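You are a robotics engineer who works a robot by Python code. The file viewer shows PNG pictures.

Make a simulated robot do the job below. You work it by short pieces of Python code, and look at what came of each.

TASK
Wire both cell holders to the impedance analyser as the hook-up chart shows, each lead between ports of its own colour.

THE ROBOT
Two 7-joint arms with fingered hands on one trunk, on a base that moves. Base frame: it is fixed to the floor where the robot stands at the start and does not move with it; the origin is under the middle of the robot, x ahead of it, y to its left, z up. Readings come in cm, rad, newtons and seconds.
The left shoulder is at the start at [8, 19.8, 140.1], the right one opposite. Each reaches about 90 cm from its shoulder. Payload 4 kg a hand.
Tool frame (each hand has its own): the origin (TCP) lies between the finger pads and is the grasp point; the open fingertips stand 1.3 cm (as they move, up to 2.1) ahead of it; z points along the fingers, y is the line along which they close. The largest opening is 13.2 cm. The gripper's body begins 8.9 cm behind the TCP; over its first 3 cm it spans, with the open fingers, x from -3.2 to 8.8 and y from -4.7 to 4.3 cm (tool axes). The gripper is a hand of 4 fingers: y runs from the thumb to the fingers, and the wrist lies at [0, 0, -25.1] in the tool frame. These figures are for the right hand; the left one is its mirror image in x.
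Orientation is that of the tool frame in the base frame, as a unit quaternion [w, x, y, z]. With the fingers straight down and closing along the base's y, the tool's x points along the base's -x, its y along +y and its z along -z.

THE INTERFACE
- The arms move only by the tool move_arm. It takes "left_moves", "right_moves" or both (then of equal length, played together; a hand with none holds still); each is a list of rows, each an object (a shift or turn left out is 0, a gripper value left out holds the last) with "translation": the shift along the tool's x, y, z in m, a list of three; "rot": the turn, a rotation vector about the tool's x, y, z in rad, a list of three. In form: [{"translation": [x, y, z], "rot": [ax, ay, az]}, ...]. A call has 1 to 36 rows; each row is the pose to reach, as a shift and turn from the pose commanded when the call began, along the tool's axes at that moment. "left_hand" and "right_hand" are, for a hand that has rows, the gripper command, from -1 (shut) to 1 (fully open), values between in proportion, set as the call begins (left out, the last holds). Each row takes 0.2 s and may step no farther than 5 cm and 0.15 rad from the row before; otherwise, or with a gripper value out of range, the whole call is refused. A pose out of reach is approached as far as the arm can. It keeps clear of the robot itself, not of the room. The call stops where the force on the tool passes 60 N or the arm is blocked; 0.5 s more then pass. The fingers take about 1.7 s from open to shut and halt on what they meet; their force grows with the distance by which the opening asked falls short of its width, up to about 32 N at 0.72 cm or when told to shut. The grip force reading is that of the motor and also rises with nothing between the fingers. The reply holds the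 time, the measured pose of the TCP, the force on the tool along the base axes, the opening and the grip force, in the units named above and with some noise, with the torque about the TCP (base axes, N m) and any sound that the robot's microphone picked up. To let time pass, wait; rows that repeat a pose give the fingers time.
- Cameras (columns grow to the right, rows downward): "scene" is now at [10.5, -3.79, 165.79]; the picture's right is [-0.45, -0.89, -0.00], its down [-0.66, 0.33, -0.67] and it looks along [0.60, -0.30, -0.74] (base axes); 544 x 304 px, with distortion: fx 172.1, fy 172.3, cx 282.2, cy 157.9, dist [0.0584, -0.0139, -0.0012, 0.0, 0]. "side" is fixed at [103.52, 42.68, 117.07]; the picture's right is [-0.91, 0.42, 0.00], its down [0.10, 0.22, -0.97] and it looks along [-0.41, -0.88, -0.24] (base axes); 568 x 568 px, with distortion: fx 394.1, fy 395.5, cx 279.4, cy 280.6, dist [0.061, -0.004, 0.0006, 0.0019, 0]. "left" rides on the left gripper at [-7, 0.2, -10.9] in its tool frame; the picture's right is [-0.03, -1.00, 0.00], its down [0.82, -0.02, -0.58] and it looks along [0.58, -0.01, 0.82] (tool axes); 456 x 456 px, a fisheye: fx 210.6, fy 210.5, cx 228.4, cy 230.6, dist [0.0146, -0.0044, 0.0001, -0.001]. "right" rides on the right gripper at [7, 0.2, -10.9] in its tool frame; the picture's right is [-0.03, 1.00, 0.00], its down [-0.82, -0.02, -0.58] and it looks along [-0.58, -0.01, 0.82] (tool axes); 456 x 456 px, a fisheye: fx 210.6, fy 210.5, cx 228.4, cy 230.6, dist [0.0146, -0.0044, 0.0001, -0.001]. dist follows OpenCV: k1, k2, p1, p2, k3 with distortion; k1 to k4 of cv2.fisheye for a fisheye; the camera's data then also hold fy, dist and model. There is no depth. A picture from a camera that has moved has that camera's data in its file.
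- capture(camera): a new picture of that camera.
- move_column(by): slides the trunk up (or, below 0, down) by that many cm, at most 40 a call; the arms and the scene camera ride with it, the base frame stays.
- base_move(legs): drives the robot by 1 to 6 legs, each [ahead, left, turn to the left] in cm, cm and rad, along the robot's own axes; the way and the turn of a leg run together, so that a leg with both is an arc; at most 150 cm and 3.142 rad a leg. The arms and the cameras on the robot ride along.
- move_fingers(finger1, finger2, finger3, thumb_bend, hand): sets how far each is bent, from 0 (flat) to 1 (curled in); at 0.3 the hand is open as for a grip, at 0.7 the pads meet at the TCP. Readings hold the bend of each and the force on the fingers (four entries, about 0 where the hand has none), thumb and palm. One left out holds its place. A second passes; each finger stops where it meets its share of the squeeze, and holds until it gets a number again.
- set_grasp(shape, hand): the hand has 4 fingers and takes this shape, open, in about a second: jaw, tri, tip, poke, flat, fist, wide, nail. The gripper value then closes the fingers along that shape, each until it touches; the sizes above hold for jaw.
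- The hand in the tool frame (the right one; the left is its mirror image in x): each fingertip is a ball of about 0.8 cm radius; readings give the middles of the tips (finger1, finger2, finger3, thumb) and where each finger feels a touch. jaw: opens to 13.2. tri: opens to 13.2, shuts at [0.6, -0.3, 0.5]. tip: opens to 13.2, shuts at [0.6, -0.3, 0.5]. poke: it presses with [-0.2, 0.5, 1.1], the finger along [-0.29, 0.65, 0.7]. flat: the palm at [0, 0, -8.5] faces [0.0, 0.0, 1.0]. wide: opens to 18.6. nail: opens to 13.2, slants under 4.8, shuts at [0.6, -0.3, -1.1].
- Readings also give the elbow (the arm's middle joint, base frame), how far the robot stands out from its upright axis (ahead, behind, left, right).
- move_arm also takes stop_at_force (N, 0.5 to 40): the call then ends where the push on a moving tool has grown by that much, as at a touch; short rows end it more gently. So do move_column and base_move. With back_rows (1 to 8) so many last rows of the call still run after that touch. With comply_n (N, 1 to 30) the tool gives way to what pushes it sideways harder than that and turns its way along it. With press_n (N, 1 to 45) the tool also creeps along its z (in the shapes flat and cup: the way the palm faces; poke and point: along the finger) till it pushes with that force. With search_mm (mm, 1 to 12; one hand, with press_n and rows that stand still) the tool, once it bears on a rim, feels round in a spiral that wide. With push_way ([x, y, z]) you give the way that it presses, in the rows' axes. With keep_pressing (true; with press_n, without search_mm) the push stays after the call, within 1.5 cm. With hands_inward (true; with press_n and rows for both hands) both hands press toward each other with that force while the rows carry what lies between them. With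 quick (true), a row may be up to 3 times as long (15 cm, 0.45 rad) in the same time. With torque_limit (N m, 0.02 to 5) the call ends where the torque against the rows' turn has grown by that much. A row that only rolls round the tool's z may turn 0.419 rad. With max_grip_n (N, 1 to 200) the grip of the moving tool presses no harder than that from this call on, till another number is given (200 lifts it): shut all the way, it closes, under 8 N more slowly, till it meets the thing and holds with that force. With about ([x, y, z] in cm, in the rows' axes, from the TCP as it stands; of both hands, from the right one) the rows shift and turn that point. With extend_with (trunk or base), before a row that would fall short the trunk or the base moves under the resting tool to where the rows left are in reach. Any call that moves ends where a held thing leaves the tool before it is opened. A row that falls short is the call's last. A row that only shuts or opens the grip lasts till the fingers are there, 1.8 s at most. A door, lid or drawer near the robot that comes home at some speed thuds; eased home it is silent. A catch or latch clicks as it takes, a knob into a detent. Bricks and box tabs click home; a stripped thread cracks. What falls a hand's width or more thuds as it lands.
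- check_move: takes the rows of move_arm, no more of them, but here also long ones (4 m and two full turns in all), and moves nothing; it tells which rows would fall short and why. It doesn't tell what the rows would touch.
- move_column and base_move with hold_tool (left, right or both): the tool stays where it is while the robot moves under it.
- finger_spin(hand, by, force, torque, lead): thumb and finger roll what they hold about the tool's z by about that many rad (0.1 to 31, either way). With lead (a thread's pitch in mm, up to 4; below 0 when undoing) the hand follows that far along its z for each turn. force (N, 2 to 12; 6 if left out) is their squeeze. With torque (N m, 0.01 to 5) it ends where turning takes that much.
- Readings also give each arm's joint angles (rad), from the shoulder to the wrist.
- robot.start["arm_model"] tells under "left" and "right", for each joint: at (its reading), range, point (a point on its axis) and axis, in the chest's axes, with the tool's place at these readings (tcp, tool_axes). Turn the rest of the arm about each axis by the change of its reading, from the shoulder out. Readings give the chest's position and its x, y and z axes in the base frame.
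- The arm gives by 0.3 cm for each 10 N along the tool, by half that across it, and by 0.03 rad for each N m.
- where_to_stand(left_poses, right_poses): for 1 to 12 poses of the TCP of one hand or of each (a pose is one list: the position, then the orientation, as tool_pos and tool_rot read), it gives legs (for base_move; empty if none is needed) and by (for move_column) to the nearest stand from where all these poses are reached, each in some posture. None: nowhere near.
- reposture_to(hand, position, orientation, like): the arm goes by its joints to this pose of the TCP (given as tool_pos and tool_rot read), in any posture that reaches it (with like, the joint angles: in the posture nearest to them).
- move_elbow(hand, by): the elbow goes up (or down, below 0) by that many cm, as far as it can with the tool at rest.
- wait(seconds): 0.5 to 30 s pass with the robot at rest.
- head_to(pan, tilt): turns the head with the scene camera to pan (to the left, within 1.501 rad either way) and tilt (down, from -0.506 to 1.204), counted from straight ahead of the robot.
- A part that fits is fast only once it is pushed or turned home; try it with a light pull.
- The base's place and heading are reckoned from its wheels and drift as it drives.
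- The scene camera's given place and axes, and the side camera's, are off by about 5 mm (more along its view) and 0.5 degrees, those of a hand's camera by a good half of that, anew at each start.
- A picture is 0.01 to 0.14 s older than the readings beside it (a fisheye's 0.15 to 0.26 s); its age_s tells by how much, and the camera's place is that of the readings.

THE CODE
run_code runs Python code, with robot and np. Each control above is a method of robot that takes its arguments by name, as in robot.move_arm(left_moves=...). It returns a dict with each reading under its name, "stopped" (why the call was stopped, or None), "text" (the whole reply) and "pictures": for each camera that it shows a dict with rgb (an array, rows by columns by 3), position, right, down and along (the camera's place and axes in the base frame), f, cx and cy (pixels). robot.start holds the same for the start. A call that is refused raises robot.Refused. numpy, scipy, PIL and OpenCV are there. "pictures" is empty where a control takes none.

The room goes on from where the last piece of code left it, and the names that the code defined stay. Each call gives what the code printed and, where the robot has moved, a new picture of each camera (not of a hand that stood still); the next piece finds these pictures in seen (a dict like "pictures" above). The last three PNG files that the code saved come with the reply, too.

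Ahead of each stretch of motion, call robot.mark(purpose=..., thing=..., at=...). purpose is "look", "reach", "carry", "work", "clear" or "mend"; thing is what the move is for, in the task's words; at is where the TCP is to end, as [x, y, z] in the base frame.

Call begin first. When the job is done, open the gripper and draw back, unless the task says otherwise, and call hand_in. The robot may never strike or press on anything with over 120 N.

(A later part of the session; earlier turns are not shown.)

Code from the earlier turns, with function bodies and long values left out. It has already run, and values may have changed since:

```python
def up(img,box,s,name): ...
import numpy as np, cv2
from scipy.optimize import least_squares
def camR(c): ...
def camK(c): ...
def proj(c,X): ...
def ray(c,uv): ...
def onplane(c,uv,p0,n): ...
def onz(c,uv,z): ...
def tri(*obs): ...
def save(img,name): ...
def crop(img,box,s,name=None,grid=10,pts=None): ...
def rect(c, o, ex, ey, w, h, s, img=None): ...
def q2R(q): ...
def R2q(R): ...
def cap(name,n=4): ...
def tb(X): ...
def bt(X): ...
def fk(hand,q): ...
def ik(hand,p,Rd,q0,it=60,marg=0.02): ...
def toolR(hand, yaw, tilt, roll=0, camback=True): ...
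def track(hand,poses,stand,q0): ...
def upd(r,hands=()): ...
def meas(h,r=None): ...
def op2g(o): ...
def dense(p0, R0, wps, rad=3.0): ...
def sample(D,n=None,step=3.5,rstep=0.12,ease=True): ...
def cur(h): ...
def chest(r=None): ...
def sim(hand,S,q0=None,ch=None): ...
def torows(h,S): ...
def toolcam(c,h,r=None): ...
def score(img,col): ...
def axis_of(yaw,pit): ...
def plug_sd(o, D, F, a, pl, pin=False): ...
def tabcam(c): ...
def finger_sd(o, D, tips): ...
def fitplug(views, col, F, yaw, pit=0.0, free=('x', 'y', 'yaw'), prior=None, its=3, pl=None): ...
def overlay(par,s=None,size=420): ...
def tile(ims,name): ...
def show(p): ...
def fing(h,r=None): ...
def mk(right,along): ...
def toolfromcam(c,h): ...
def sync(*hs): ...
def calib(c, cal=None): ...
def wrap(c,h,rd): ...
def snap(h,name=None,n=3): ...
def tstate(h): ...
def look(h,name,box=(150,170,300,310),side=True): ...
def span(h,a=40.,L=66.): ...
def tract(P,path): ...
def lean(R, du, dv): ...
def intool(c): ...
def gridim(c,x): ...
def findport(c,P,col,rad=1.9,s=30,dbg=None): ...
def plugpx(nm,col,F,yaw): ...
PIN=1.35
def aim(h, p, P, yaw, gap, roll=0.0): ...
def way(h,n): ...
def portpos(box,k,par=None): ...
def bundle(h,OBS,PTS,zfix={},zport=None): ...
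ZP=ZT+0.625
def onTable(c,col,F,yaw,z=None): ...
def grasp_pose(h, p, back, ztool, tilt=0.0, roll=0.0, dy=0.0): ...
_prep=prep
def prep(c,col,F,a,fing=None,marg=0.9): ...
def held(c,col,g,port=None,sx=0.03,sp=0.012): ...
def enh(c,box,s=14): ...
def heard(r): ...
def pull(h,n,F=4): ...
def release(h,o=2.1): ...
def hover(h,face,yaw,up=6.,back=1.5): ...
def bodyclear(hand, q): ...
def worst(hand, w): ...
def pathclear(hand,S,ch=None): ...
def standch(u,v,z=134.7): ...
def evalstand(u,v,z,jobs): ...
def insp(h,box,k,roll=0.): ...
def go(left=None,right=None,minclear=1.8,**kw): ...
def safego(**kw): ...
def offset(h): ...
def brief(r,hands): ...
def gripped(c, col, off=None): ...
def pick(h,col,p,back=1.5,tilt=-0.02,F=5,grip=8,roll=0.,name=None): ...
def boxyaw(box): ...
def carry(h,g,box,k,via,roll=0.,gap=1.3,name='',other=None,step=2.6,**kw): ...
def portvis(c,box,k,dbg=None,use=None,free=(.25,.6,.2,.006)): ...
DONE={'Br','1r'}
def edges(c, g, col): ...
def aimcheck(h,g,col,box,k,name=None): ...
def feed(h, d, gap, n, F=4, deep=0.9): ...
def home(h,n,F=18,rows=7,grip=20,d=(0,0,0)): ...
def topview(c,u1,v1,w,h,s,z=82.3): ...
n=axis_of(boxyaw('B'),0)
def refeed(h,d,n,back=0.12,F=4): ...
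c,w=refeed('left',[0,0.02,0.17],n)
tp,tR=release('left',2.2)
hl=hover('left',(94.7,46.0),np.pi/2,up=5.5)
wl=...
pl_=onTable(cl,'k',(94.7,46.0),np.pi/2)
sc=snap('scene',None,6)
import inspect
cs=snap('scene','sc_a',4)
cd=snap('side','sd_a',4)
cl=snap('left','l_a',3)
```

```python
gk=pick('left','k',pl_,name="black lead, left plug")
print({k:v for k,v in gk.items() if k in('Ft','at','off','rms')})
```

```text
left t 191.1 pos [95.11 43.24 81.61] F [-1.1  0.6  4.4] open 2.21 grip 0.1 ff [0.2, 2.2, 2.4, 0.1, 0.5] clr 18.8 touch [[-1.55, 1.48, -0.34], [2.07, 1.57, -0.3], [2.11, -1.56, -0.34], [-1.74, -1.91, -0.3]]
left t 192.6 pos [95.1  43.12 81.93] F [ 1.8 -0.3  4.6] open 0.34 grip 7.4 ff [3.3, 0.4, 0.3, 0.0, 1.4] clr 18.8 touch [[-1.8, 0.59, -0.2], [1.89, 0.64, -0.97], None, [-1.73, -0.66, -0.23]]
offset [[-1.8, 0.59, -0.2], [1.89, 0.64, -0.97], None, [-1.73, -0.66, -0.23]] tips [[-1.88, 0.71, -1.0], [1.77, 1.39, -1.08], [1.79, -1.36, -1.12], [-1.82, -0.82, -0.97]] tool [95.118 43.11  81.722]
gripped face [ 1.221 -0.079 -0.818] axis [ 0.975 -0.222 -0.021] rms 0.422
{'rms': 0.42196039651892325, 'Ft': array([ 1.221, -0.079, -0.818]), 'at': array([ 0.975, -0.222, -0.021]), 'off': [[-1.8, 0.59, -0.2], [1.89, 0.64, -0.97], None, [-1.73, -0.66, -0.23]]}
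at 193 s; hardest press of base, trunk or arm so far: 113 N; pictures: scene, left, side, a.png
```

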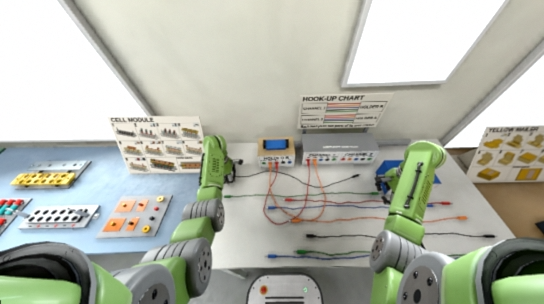

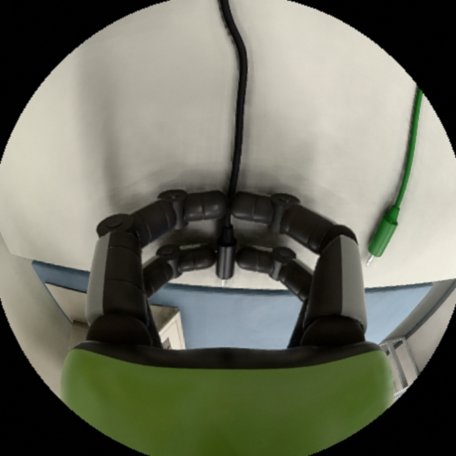

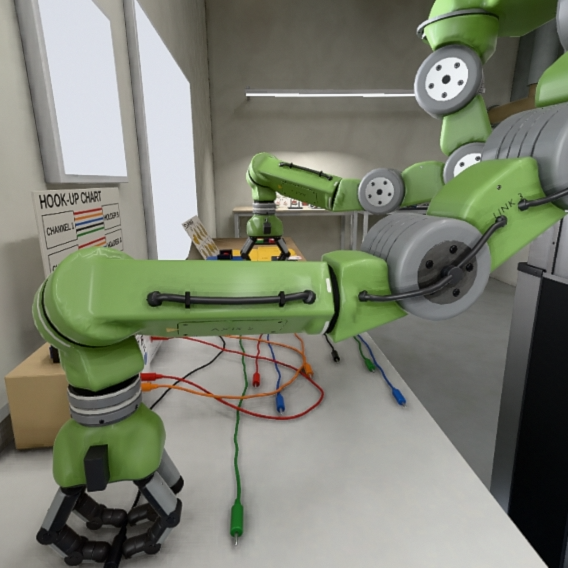

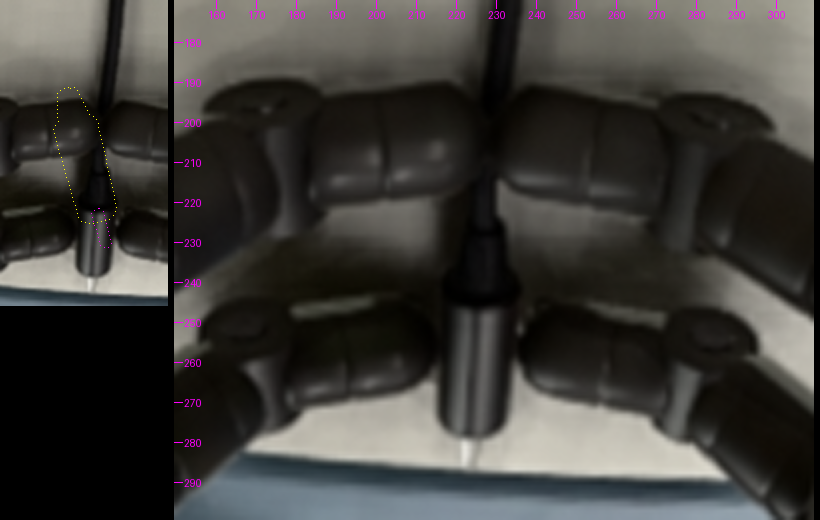

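```python
r=robot.wait(seconds=0.5); upd(r)
print({k:v for k,v in r.items() if k.startswith('left')})
c=snap('left','gk1',5)
tile([enh(c,(195,215,260,305),9)],'a.png')
import dis
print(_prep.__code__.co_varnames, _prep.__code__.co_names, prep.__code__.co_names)
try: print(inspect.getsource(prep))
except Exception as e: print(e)
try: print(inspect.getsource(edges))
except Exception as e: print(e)
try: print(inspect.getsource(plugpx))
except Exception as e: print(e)
print(PIN)
```

```text
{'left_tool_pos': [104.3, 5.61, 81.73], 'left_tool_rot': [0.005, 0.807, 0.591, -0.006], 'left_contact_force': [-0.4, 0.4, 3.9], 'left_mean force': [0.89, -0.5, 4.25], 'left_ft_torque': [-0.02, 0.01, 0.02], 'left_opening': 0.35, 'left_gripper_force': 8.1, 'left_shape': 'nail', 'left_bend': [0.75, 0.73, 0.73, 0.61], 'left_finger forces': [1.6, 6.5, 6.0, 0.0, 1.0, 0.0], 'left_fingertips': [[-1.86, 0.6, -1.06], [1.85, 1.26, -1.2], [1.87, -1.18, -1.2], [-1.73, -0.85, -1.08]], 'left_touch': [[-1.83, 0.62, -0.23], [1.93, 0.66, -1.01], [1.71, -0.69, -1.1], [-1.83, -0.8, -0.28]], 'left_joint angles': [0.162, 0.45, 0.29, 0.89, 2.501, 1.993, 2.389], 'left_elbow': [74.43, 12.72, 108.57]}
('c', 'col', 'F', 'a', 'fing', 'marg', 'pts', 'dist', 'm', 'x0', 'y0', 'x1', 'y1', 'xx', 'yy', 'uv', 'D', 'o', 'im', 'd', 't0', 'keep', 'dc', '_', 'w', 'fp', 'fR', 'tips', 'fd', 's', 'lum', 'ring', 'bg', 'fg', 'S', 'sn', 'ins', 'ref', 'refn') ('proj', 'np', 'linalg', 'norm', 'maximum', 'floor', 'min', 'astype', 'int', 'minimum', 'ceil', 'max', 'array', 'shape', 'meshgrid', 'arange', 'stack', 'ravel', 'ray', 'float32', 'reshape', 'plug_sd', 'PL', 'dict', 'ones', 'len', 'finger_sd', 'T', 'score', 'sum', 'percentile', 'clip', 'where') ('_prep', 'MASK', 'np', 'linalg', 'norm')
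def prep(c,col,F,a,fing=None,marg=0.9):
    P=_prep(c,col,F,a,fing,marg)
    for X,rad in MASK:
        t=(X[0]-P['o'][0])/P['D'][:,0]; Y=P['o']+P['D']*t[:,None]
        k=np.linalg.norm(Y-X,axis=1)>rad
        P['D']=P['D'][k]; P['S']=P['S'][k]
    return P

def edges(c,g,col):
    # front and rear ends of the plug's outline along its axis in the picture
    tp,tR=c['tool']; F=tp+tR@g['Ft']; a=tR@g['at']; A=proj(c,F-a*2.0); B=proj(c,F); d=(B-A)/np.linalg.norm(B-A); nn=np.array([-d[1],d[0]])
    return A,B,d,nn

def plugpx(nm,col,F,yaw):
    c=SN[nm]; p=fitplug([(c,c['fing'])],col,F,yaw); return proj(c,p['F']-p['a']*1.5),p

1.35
at 197 s; hardest press of base, trunk or arm so far: 113 N; pictures: scene, side, a.png
```

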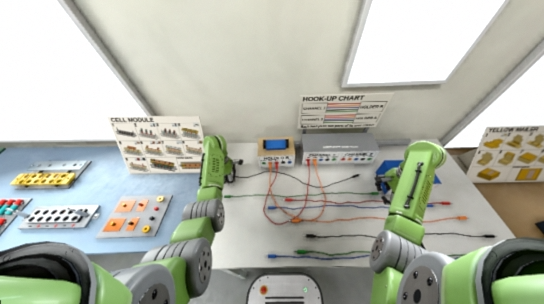

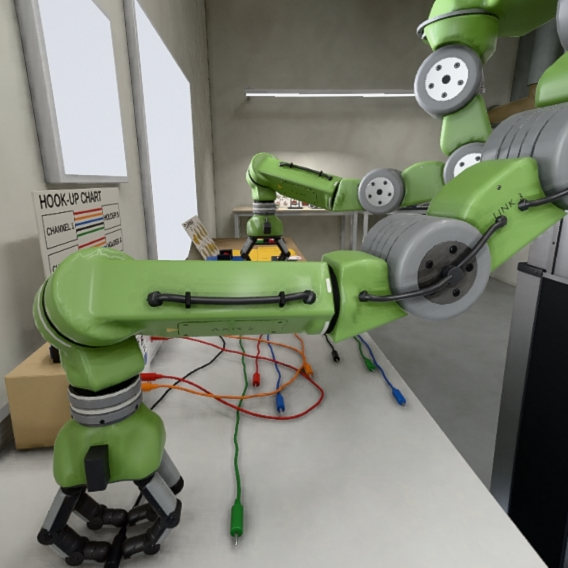

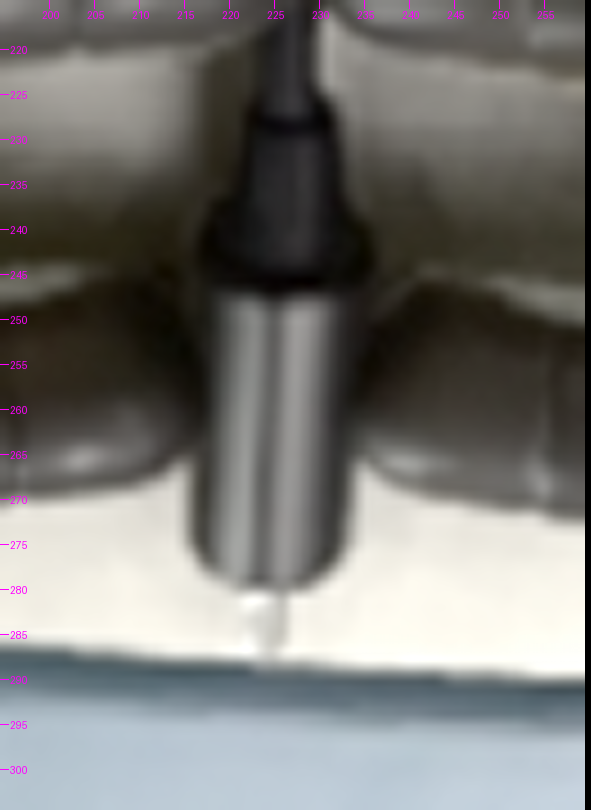

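```python
from scipy.ndimage import map_coordinates
def circ(c,C,a,r):
    e1=np.cross(a,[0,0,1.]); e1/=np.linalg.norm(e1); e2=np.cross(a,e1); t=np.linspace(0,2*np.pi,181)
    return np.array([proj(c,C+r*(np.cos(x)*e1+np.sin(x)*e2)) for x in t])
def kmeas(c,col0=225,row0=279,rowrel=231):
    L=c['rgb'].astype(float).mean(2)
    def cross(p,x):
        lo=p[0]; hi=p[-1]; m=(lo+hi)/2; i=np.argmax(p>m); return x[i-1]+(x[i]-x[i-1])*(m-p[i-1])/(p[i]-p[i-1])
    def prof(rows,cols): 
        return np.array([map_coordinates(L,[np.broadcast_to(r_,np.broadcast(r_,c_).shape),np.broadcast_to(c_,np.broadcast(r_,c_).shape)],order=1) for r_,c_ in zip(rows,cols)]).mean(0)
    y=np.arange(row0-5,row0+5,0.1); p=prof([y]*3,[col0-1.5,col0,col0+1.5]); k=np.argmin(p[:60]); e=cross(p[k:],y[k:])
    rr=e-7; out=[]
    for sg in(-1,1):
        x=col0+sg*np.arange(5,13,0.1); p=prof([rr-1,rr,rr+1],[x]*3); k=np.argmin(p[:50]); out.append(cross(p[k:],x[k:]))
    rel=[]
    for sg in(-1,1):
        x=col0+2+sg*np.arange(2,9,0.1); p=prof([rowrel-1,rowrel,rowrel+1],[x]*3); k=np.argmin(p[:40]); rel.append(cross(p[k:],x[k:]))
    return e,rr,np.mean(out),out[1]-out[0],np.mean(rel),rel[1]-rel[0]
def gripk(c,off,m=None,rowrel=231):
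    tp,tR=c['tool']; sg=1 if c['h']=='left' else -1
    o=0.27+0.55*(off-0.27); zc=c['tips'][1:3,2].mean()+o
    M=tp+tR@[sg*1.8,0,zc]; a0=tR@[sg,0,0]; F0=tp+tR@[sg*3.3,0,zc]; F0[2]=M[2]
    e,rr,cb,wb,cr,wr=m
    def res(v):
        F=np.r_[v[:2],F0[2]]; a=axis_of(v[2],0); Q=circ(c,F,a,0.625)
        ax=np.array([proj(c,F-a*s) for s in np.linspace(5,-1,25)])
        return [Q[:,1].max()-e,np.interp(rr,ax[:,1],ax[:,0])-cb,np.interp(rowrel,ax[:,1],ax[:,0])-cr]
    s=least_squares(res,[F0[0],F0[1],np.arctan2(a0[1],a0[0])]); F=np.r_[s.x[:2],F0[2]]; a=axis_of(s.x[2],0)
    g=dict(F=F,a=a,Ft=tR.T@(F-tp),at=tR.T@a,c=c,off=off); print('gripped face',g['Ft'],'axis',g['at']); return g
m=kmeas(c); print(m)
gk=gripk(c,offset('left'),m)
print('pin tip px',proj(c,gk['F']+PIN*gk['a']), 'tool',c['tool'][0], gk['F'])
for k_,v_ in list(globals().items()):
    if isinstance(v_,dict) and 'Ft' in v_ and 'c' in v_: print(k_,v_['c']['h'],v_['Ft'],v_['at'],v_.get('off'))
```

```text
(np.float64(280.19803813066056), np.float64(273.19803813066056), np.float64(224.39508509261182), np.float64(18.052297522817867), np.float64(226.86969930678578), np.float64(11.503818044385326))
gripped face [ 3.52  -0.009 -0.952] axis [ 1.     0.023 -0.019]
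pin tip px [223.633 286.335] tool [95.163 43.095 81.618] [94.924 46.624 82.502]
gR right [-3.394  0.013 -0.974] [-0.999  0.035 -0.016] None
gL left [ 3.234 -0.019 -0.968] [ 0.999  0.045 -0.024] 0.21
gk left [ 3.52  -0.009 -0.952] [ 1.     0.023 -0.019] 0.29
at 197 s; hardest press of base, trunk or arm so far: 113 N; pictures: none, as the robot has not moved
```

```python
via=[(np.array([89.,35,91.5]),toolR('left',1.15,0,-0.05)),(np.array([87.,23,92.]),toolR('left',0.45,0,-0.15))]
r=carry('left',gk,'B','k',via,roll=-0.25,name="black lead to Holder B's black port")
c=snap('left','k_a',5); dbg=[]; P2=portvis(c,'B','k',dbg)
tp,tR=c['tool']; t0=tp+tR@(gk['Ft']+PIN*gk['at'])
print('port',P2,'tip-port',t0-P2,'px tip',proj(c,t0),'hole',proj(c,P2),'nominal',portpos('B','k'))
tile([enh(gk['c'],(205,228,250,305),9),enh(c,(205,228,250,305),9)],'a.png')
tile([enh(c,(140,200,320,340),5)],'b.png')
```

```text
left column clearance 9.8 at [87.974 28.842 91.757] reach 62.5
18 every row is in reach
left fingertips at the last pose, as now bent (base frame): [[91.6, -20.2, 86.8], [94.8, -21.9, 86.7], [95.5, -19.7, 87.3], [92.0, -18.9, 87.1]]
left t 204.9 pos [94.16 15.39 85.75] F [-0.3 -0.1  0. ] open 0.32 grip 8.1 ff [0.0, 5.6, 5.5, 0.0, 0.0] clr 17.9 touch [None, [1.93, 0.59, -1.11], [1.77, -0.57, -1.09], None]
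0.2
ports seen [('k', 1.0, 1.097), ('b', 1.0, 1.09)] shift [-0.007  0.244 -0.076  0.003] chi2 0.9
port [100.663  15.605  86.646] tip-port [-1.593 -0.231 -0.124] px tip [223.633 286.335] hole [225.376 300.482] nominal [100.661  15.361  86.722]
at 205 s; hardest press of base, trunk or arm so far: 113 N; pictures: scene, left, side, a.png, b.png
```

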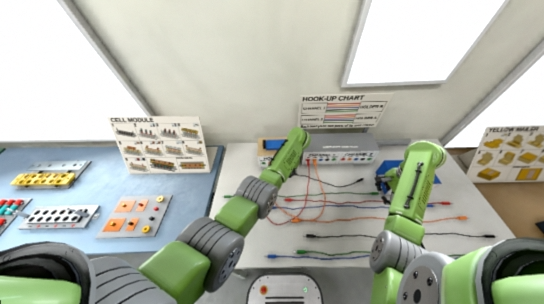

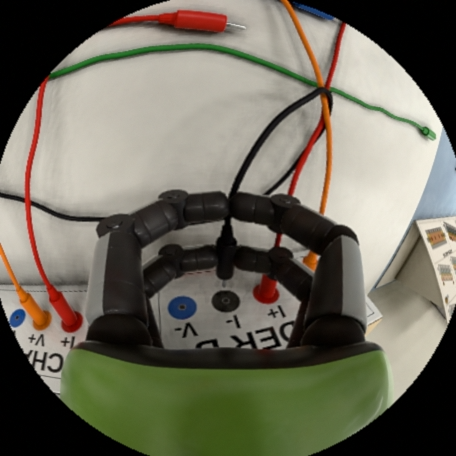

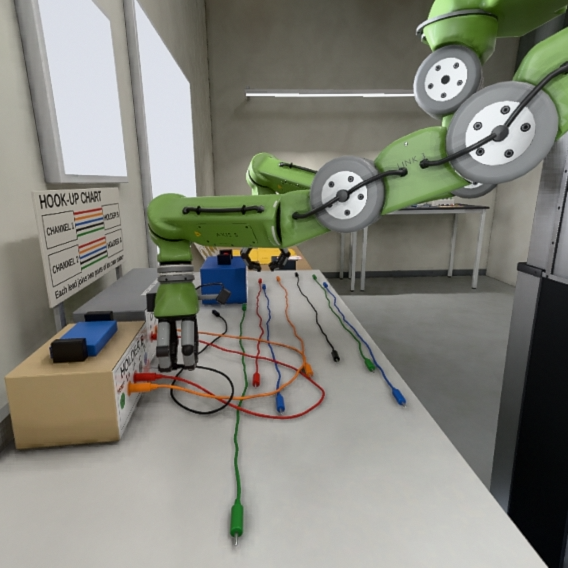

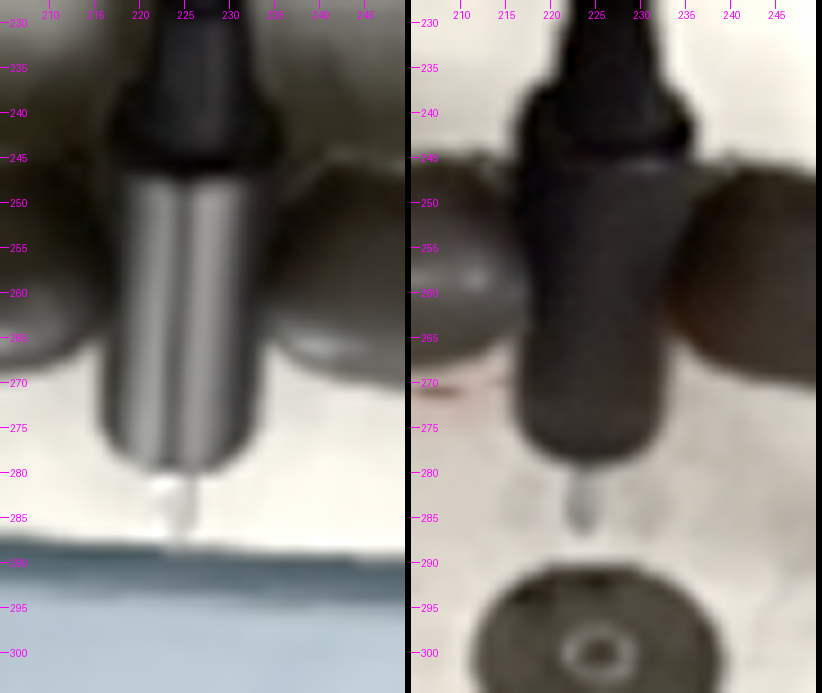

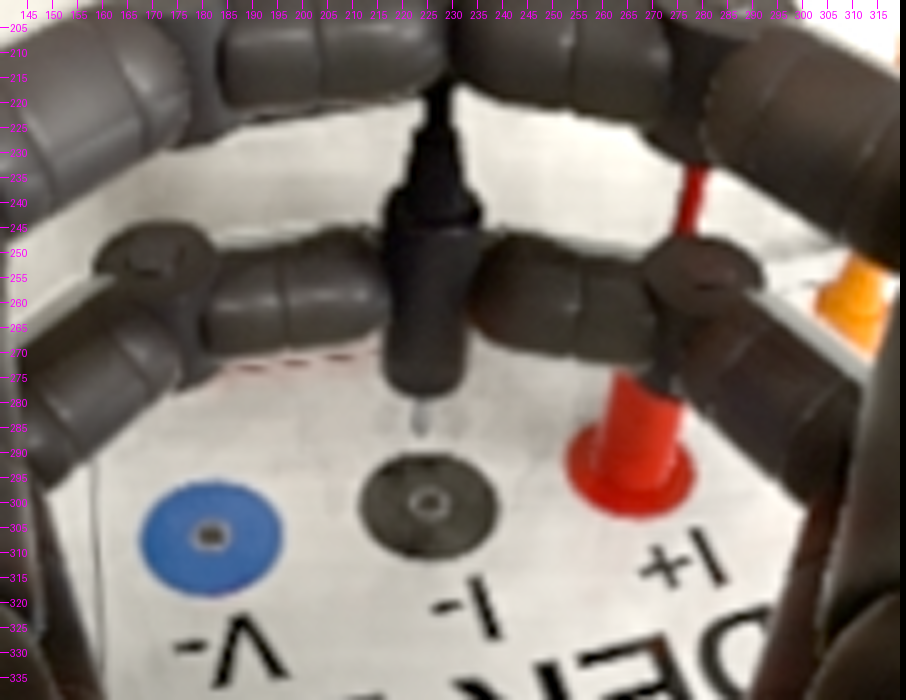

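```python
def feed2(h,c,g,P2,box,extra=(0,0,0)):
    n=axis_of(boxyaw(box),0); tp,tR=c['tool']; e=tp+tR@(g['Ft']+PIN*g['at'])-P2
    d=-(e-n*(e@n))+np.array([0,0,0.15])+np.array(extra,float); gap=-(e@n)-0.15
    print('d',d,'gap',gap)
    robot.mark(purpose="work",thing="plug into its port",at=[float(x) for x in bt(tp+d+n*(gap+1.3))])
    return feed(h,d,gap,n)
c=feed2('left',c,gk,P2,'B',(0,0,0.02))
```

```text
d [-0.006  0.17   0.294] gap 1.4503297354298654
left t 207.4 pos [96.22 15.75 86.15] F [ 2.  -1.  -0.2] open 0.29 grip 8.3 ff [0.1, 7.4, 5.1, 0.0, 0.0] clr 19.6 touch [None, [1.97, 0.77, -0.96], [1.76, -0.63, -1.12], None]
STOPPED stopped in row 6 (left hand): the force on the tool changed by as much as was asked; the c
went [1.971 0.255 0.44 ] past the expected touch 0.53
at 207 s; hardest press of base, trunk or arm so far: 113 N; pictures: scene, left, side, b.png
```

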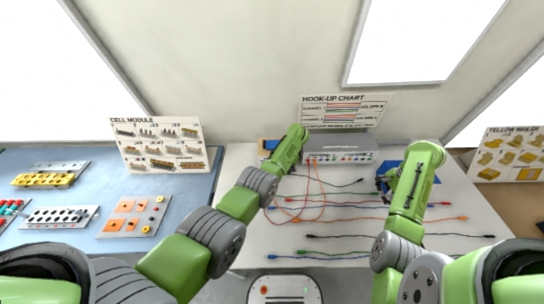

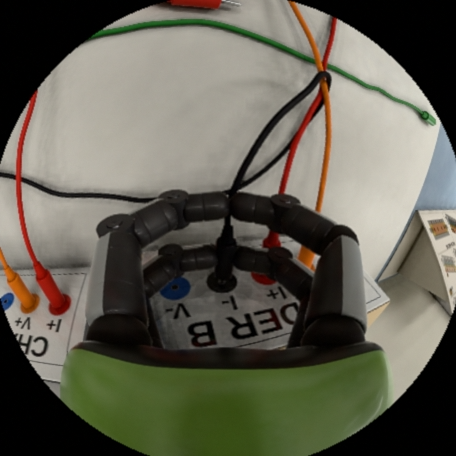

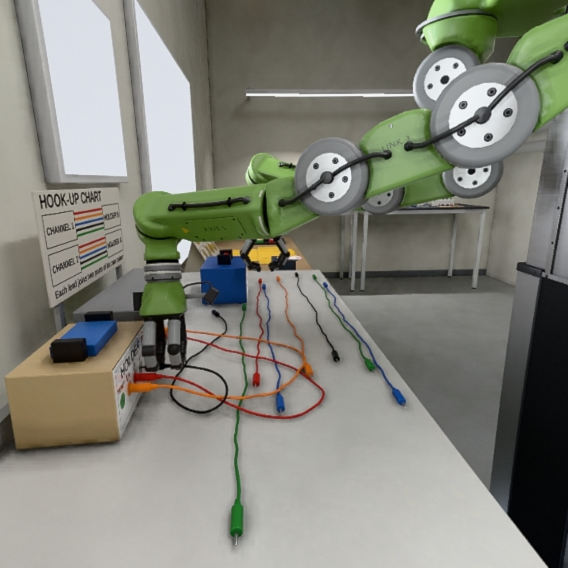

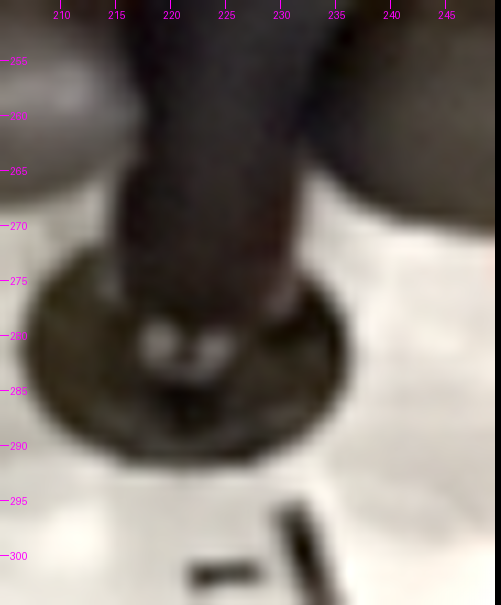

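```python
n=axis_of(boxyaw('B'),0)
r=home('left',n,F=19,rows=7,d=(0,-0.07,0.0))
if 'snap' in str(heard(r)):
    d=pull('left',n,2.5)
c=snap('left',None,4); tile([enh(c,(195,230,260,305),9)],'b.png')
```

```text
left t 208.9 pos [97.18 15.58 85.99] F [-14.2  -0.2   2.7] open 0.19 grip 20.5 ff [0.0, 16.1, 18.2, 0.1, 0.0] clr 22.0 touch [None, [1.93, 0.57, -1.13], [1.79, -0.61, -1.08], None]
  > left hand out of reach, approached as far as the arm can: row 6 (row 6: the arm is stretched; short by 0.0 cm and 0.0 rad)
  > heard: snap
pressed in 0.82 [ 0.82  -0.034 -0.171] ['heard: snap']
left t 210.1 pos [96.89 15.65 86.1 ] F [ 7.5 -0.4 -3.1] open 0.15 grip 20.1 ff [0.1, 16.7, 15.2, 0.0, 0.1] clr 20.3 touch [None, [1.88, 0.75, -1.11], [1.8, -0.5, -0.93], None]
pull moved -0.09 []
at 210 s; hardest press of base, trunk or arm so far: 113 N; pictures: scene, left, side, b.png
```

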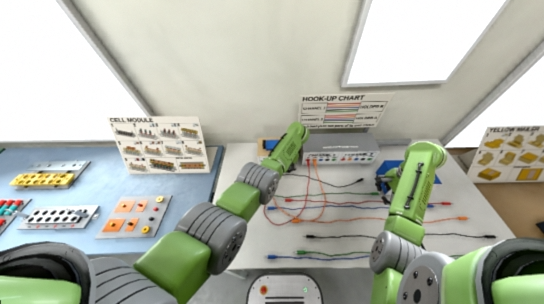

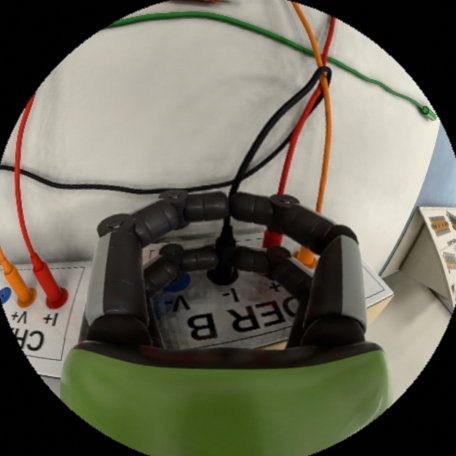

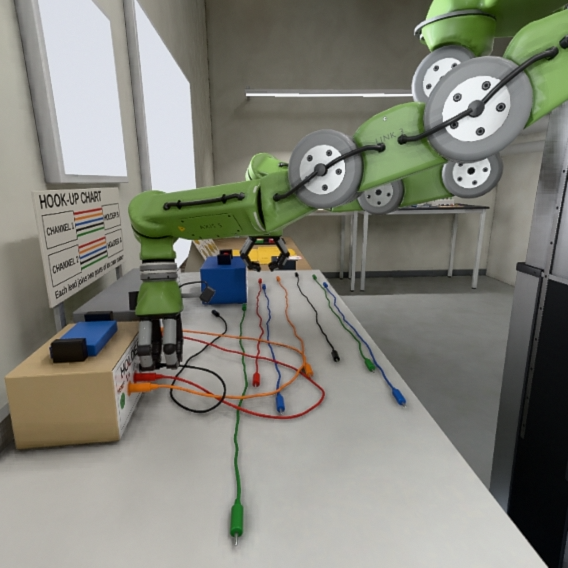

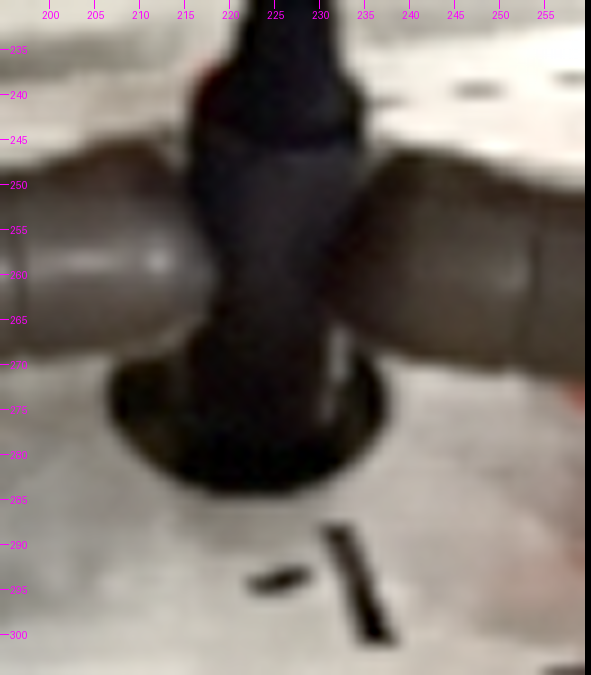

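```python
DONE.add('Bk')
cs=snap('scene','sc_b',4); cd=snap('side','sd_b',4)
tile([topview(cs,108,50,125,55,9)],'a.png')
tile([enh(cd,(130,290,430,450),4)],'b.png')
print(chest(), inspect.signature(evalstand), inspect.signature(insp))
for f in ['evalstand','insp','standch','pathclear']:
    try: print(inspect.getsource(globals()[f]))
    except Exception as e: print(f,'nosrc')
```

```text
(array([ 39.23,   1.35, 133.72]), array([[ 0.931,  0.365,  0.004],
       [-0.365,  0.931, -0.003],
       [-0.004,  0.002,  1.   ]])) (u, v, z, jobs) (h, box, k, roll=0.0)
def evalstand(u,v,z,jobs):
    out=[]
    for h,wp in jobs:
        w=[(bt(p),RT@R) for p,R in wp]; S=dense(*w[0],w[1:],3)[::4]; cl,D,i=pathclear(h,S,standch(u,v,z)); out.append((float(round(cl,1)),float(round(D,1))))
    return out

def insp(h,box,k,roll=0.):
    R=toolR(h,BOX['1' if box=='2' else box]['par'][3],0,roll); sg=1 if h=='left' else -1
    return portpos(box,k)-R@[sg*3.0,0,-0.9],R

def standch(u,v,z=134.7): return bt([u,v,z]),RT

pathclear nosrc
at 210 s; hardest press of base, trunk or arm so far: 113 N; pictures: a.png, b.png
```

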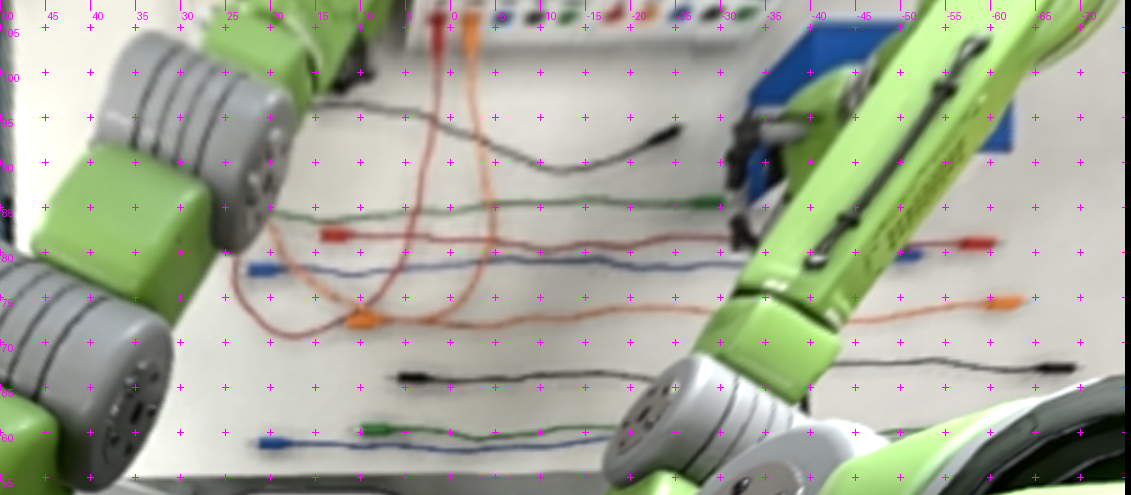

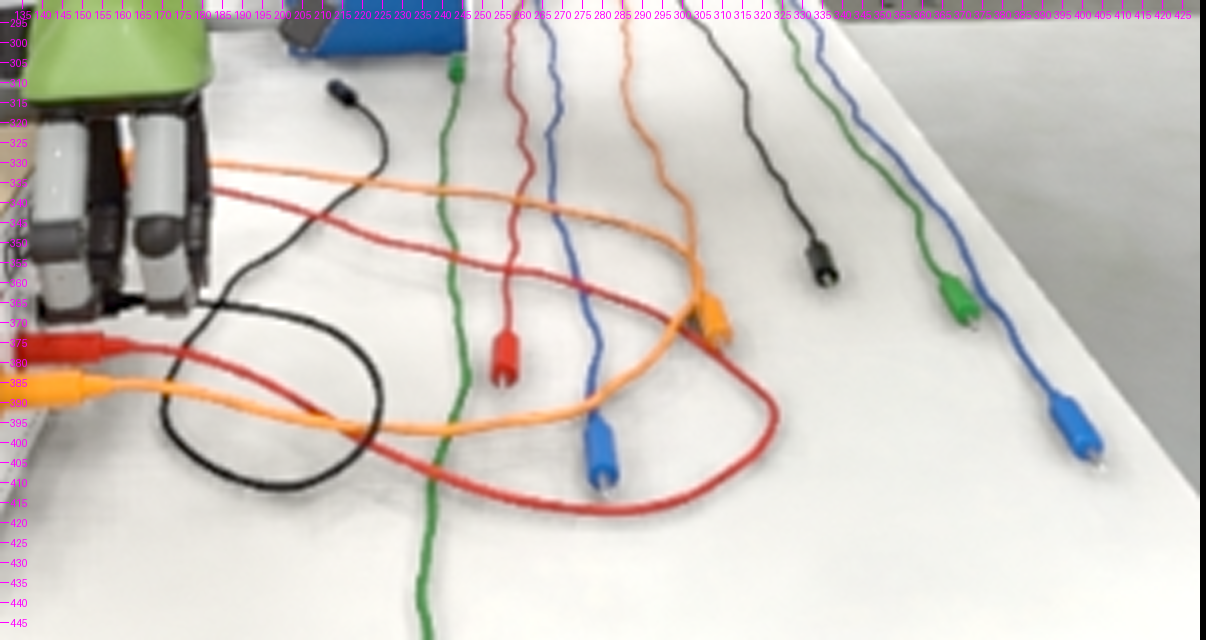

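```python
def pk(h,face,yaw,roll=0.,up=0.):
    R=toolR(h,yaw,-0.02,roll); sg=1 if h=='left' else -1
    return np.array([face[0],face[1],ZP+up])-axis_of(yaw,0)*1.5-R@[sg*1.8,0,-0.95],R
def one(h,p): return (h,[(p[0]+[0,0,1.],p[1]),p])
jobs={'blu1L':one('left',pk('left',(78,22.3),1.57)),
 'drag0':('left',[pk('left',(78,22.3),1.57,0,2),pk('left',(78,46),1.57,0,2)]),
 'drag+':('left',[pk('left',(78,22.3),1.57,0,2),pk('left',(78,30),1.57,0.2,3),pk('left',(78,46),1.57,0.3,4)]),
 'drag-':('left',[pk('left',(78,22.3),1.57,0,2),pk('left',(78,30),1.57,-0.2,3),pk('left',(78,46),1.57,-0.3,4)]),
 'Bb':one('left',insp('left','B','b',-0.25)),'grn1L':one('left',pk('left',(83.7,43.5),1.57)),'Bg':one('left',insp('left','B','g',0.25)),
 'blu1R':one('right',pk('right',(78.4,-28),-1.57)),'1b':one('right',insp('right','1','b',-0.25)),'1g':one('right',insp('right','1','g',-0.25)),
 'blk1R':one('right',pk('right',(93.5,-25.5),-1.0)),'grn1R':one('right',pk('right',(85.3,-30),-1.57))}
for z in (133.7,129,125):
    print(z,dict(zip(jobs,evalstand(35.6,15.35,z,list(jobs.values())))))
for v in (10,):
    for z in (133.7,129): print(v,z,dict(zip(jobs,evalstand(35.6,v,z,list(jobs.values())))))
p=insp('left','B','k',-0.25); print(p[0]+p[1]@[0,0,-25.1], evalstand(35.6,15.35,133.7,[one('left',p)]))
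```

```text
133.7 {'blu1L': (5.3, 46.5), 'drag0': (-0.5, 45.4), 'drag+': (-3.1, 45.4), 'drag-': (2.9, 48.4), 'Bb': (20.4, 66.2), 'grn1L': (5.6, 48.7), 'Bg': (17.1, 58.7), 'blu1R': (5.7, 48.8), '1b': (20.6, 60.8), '1g': (22.2, 62.0), 'blk1R': (17.7, 58.6), 'grn1R': (13.2, 54.7)}
129 {'blu1L': (5.4, 43.9), 'drag0': (-0.8, 43.0), 'drag+': (-3.2, 43.0), 'drag-': (2.4, 46.3), 'Bb': (20.4, 64.7), 'grn1L': (4.5, 46.3), 'Bg': (16.9, 56.9), 'blu1R': (4.6, 46.3), '1b': (20.0, 59.2), '1g': (21.6, 60.3), 'blk1R': (17.0, 56.6), 'grn1R': (13.5, 52.6)}
125 {'blu1L': (5.4, 42.1), 'drag0': (-0.6, 41.3), 'drag+': (-3.0, 41.3), 'drag-': (2.5, 44.8), 'Bb': (20.6, 63.7), 'grn1L': (4.3, 44.5), 'Bg': (17.6, 55.8), 'blu1R': (4.4, 44.6), '1b': (20.0, 58.0), '1g': (21.4, 59.2), 'blk1R': (16.8, 55.1), 'grn1R': (12.8, 51.0)}
10 133.7 {'blu1L': (3.5, 45.0), 'drag0': (-0.7, 44.4), 'drag+': (-2.8, 43.8), 'drag-': (1.6, 49.5), 'Bb': (20.5, 64.1), 'grn1L': (7.3, 49.6), 'Bg': (17.7, 58.6), 'blu1R': (3.4, 46.7), '1b': (19.7, 60.5), '1g': (20.8, 61.0), 'blk1R': (15.9, 57.1), 'grn1R': (11.5, 52.7)}
10 129 {'blu1L': (3.5, 42.3), 'drag0': (-0.7, 42.0), 'drag+': (-2.9, 41.3), 'drag-': (1.3, 47.4), 'Bb': (19.4, 62.5), 'grn1L': (5.9, 47.3), 'Bg': (17.4, 56.9), 'blu1R': (2.7, 44.2), '1b': (19.2, 58.8), '1g': (20.3, 59.4), 'blk1R': (15.4, 55.0), 'grn1R': (11.0, 50.5)}
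[ 97.891   9.264 110.17 ] [(20.9, 64.7)]
at 210 s; hardest press of base, trunk or arm so far: 113 N; pictures: none, as the robot has not moved
```

```python
robot.mark(purpose="clear",thing="black lead's plug in Holder B",at=[float(x) for x in bt([95,15.6,90.5])])
tp,tR=release('left',2.1)
hv=hover('left',(78,22.3),1.57,5.5)
robot.mark(purpose="reach",thing="blue lead, left plug",at=[float(x) for x in bt(hv[0])])
wp=[(tp+np.array([-0.5,-0.6,3.2]),tR),(np.array([90,16,91.5]),toolR('left',0.45,0,-0.12)),(np.array([81,18,90.5]),toolR('left',1.35,0,0)),hv]
r=safego(left=wp,step=2.8,rad=2.5,hold=3)
c=snap('left','bl_a',4); pl_=onTable(c,'b',(78,22.3),1.57)
tile(overlay(pl_)+[enh(c,(150,140,310,300),4)],'a.png')
tile([topview(c,86,30,22,16,40,82.5)],'b.png')
```

```text
left column clearance 5.4 at [78.32  18.876 87.564] reach 64.3
15 every row is in reach
left fingertips at the last pose, as now bent (base frame): [[80.6, -12.9, 88.3], [81.9, -9.5, 88.2], [78.3, -8.2, 88.2], [77.1, -11.5, 88.3]]
left t 215.4 pos [77.8  19.09 87.16] F [-0.8  0.2  0.6] open 2.15 grip 0.0 ff [0.1, 0.0, 0.0, 0.1, 0.0] clr 6.7 touch None
plug face [77.808 22.738 82.625] yaw 1.587 rms 0.075
at 215 s; hardest press of base, trunk or arm so far: 113 N; pictures: scene, left, side, a.png, b.png
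```

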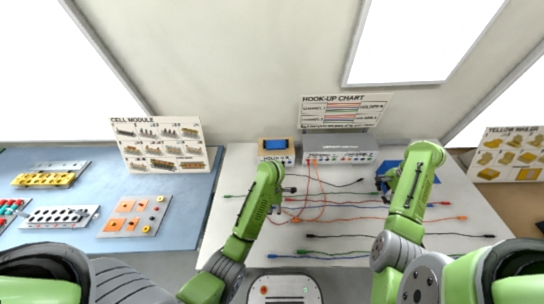

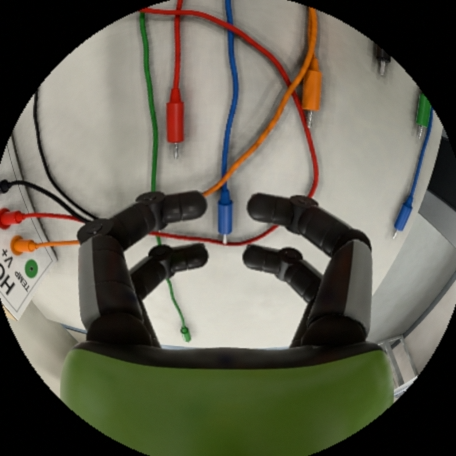

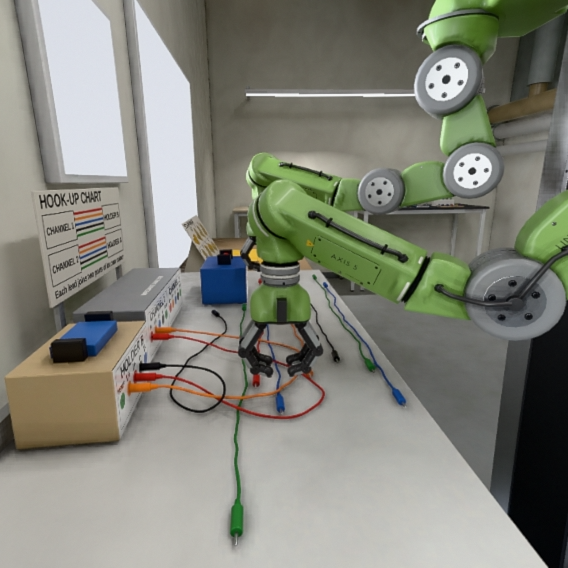

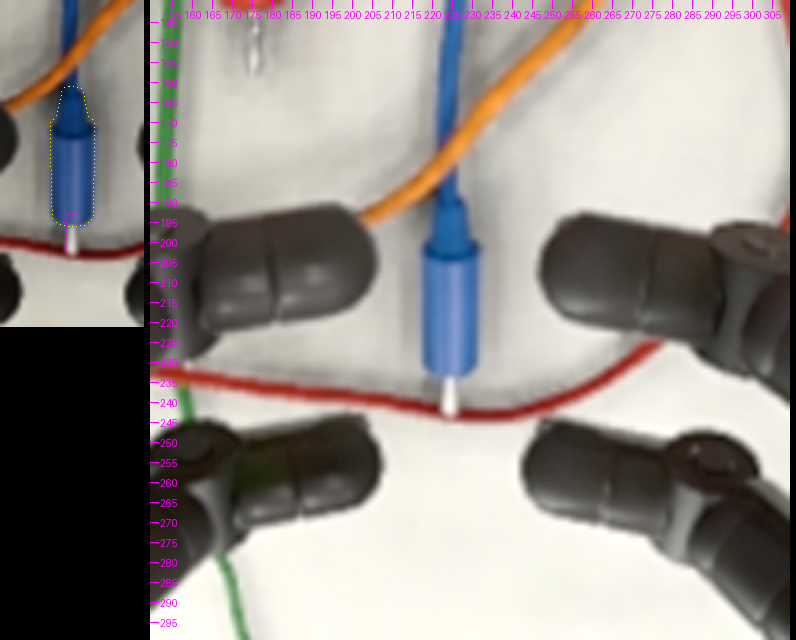

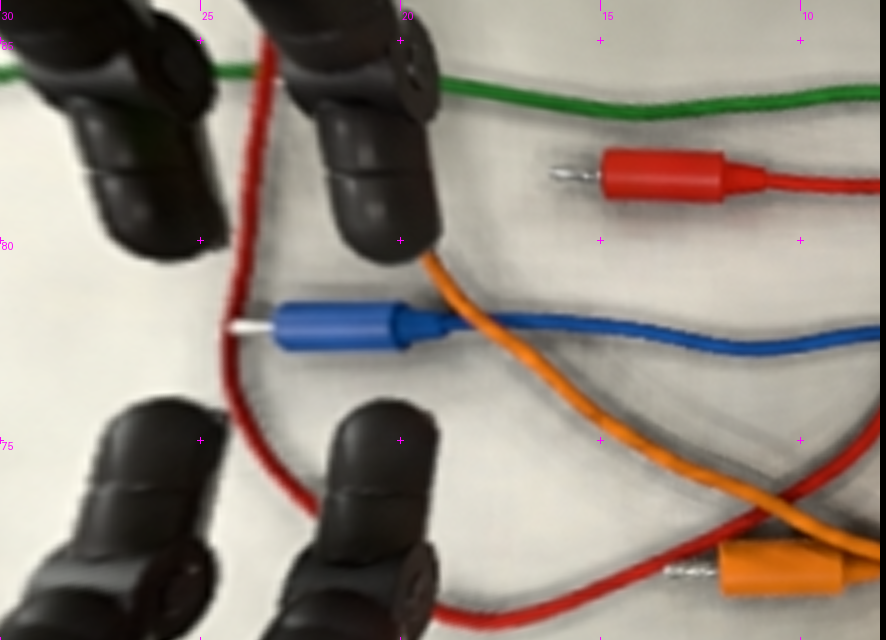

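```python
def pose_rear(p,off,tilt,zr):
    # rear fingertips' centre at height zr, 'off' cm ahead of their place in the grasp
    R=toolR('left',p['yaw'],tilt); X=p['F']-p['a']*(5.1-off); X=np.array([X[0],X[1],zr])
    return X-R@[-1.8,0,-1.1],R
for t in (-0.2,0.2):
    tp,R=pose_rear(pl_,3.3,t,83.05); print(t,'front tips',tp+R@[1.8,0,-1.1],'rear',tp+R@[-1.8,0,-1.1])
t=-0.2 if (lambda q:(q[0]+q[1]@[1.8,0,-1.1])[2])(pose_rear(pl_,3.3,-0.2,83.05))>83.05 else 0.2
wp=[pose_rear(pl_,3.4,t,85.2),pose_rear(pl_,3.4,t,83.1),pose_rear(pl_,1.6,t,83.05),pose_rear(pl_,0.0,-0.02,83.08)]
sync('left'); r=safego(left=wp,step=1.0,rad=0.5,hold=2)
c=snap('left','bl_b',4)
tile([enh(c,(150,140,310,300),5)],'a.png'); tile([topview(c,86,30,22,16,40,82.7)],'b.png')
```

```text
-0.2 front tips [77.78  24.466 82.335] rear [77.838 20.939 83.05 ]
0.2 front tips [77.78  24.466 83.765] rear [77.838 20.939 83.05 ]
left column clearance 5.3 at [77.862 19.416 81.944] reach 47.5
12 every row is in reach
left fingertips at the last pose, as now bent (base frame): [[80.9, -12.6, 83.0], [82.1, -9.3, 83.0], [78.6, -8.0, 83.0], [77.4, -11.4, 83.1]]
left t 218.3 pos [77.84 19.28 82.05] F [-0.2  0.  -0.4] open 2.15 grip 0.0 ff [0.1, 0.1, 0.1, 0.0, 0.0] clr 7.4 touch None
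at 218 s; hardest press of base, trunk or arm so far: 113 N; pictures: scene, left, side, a.png, b.png
```

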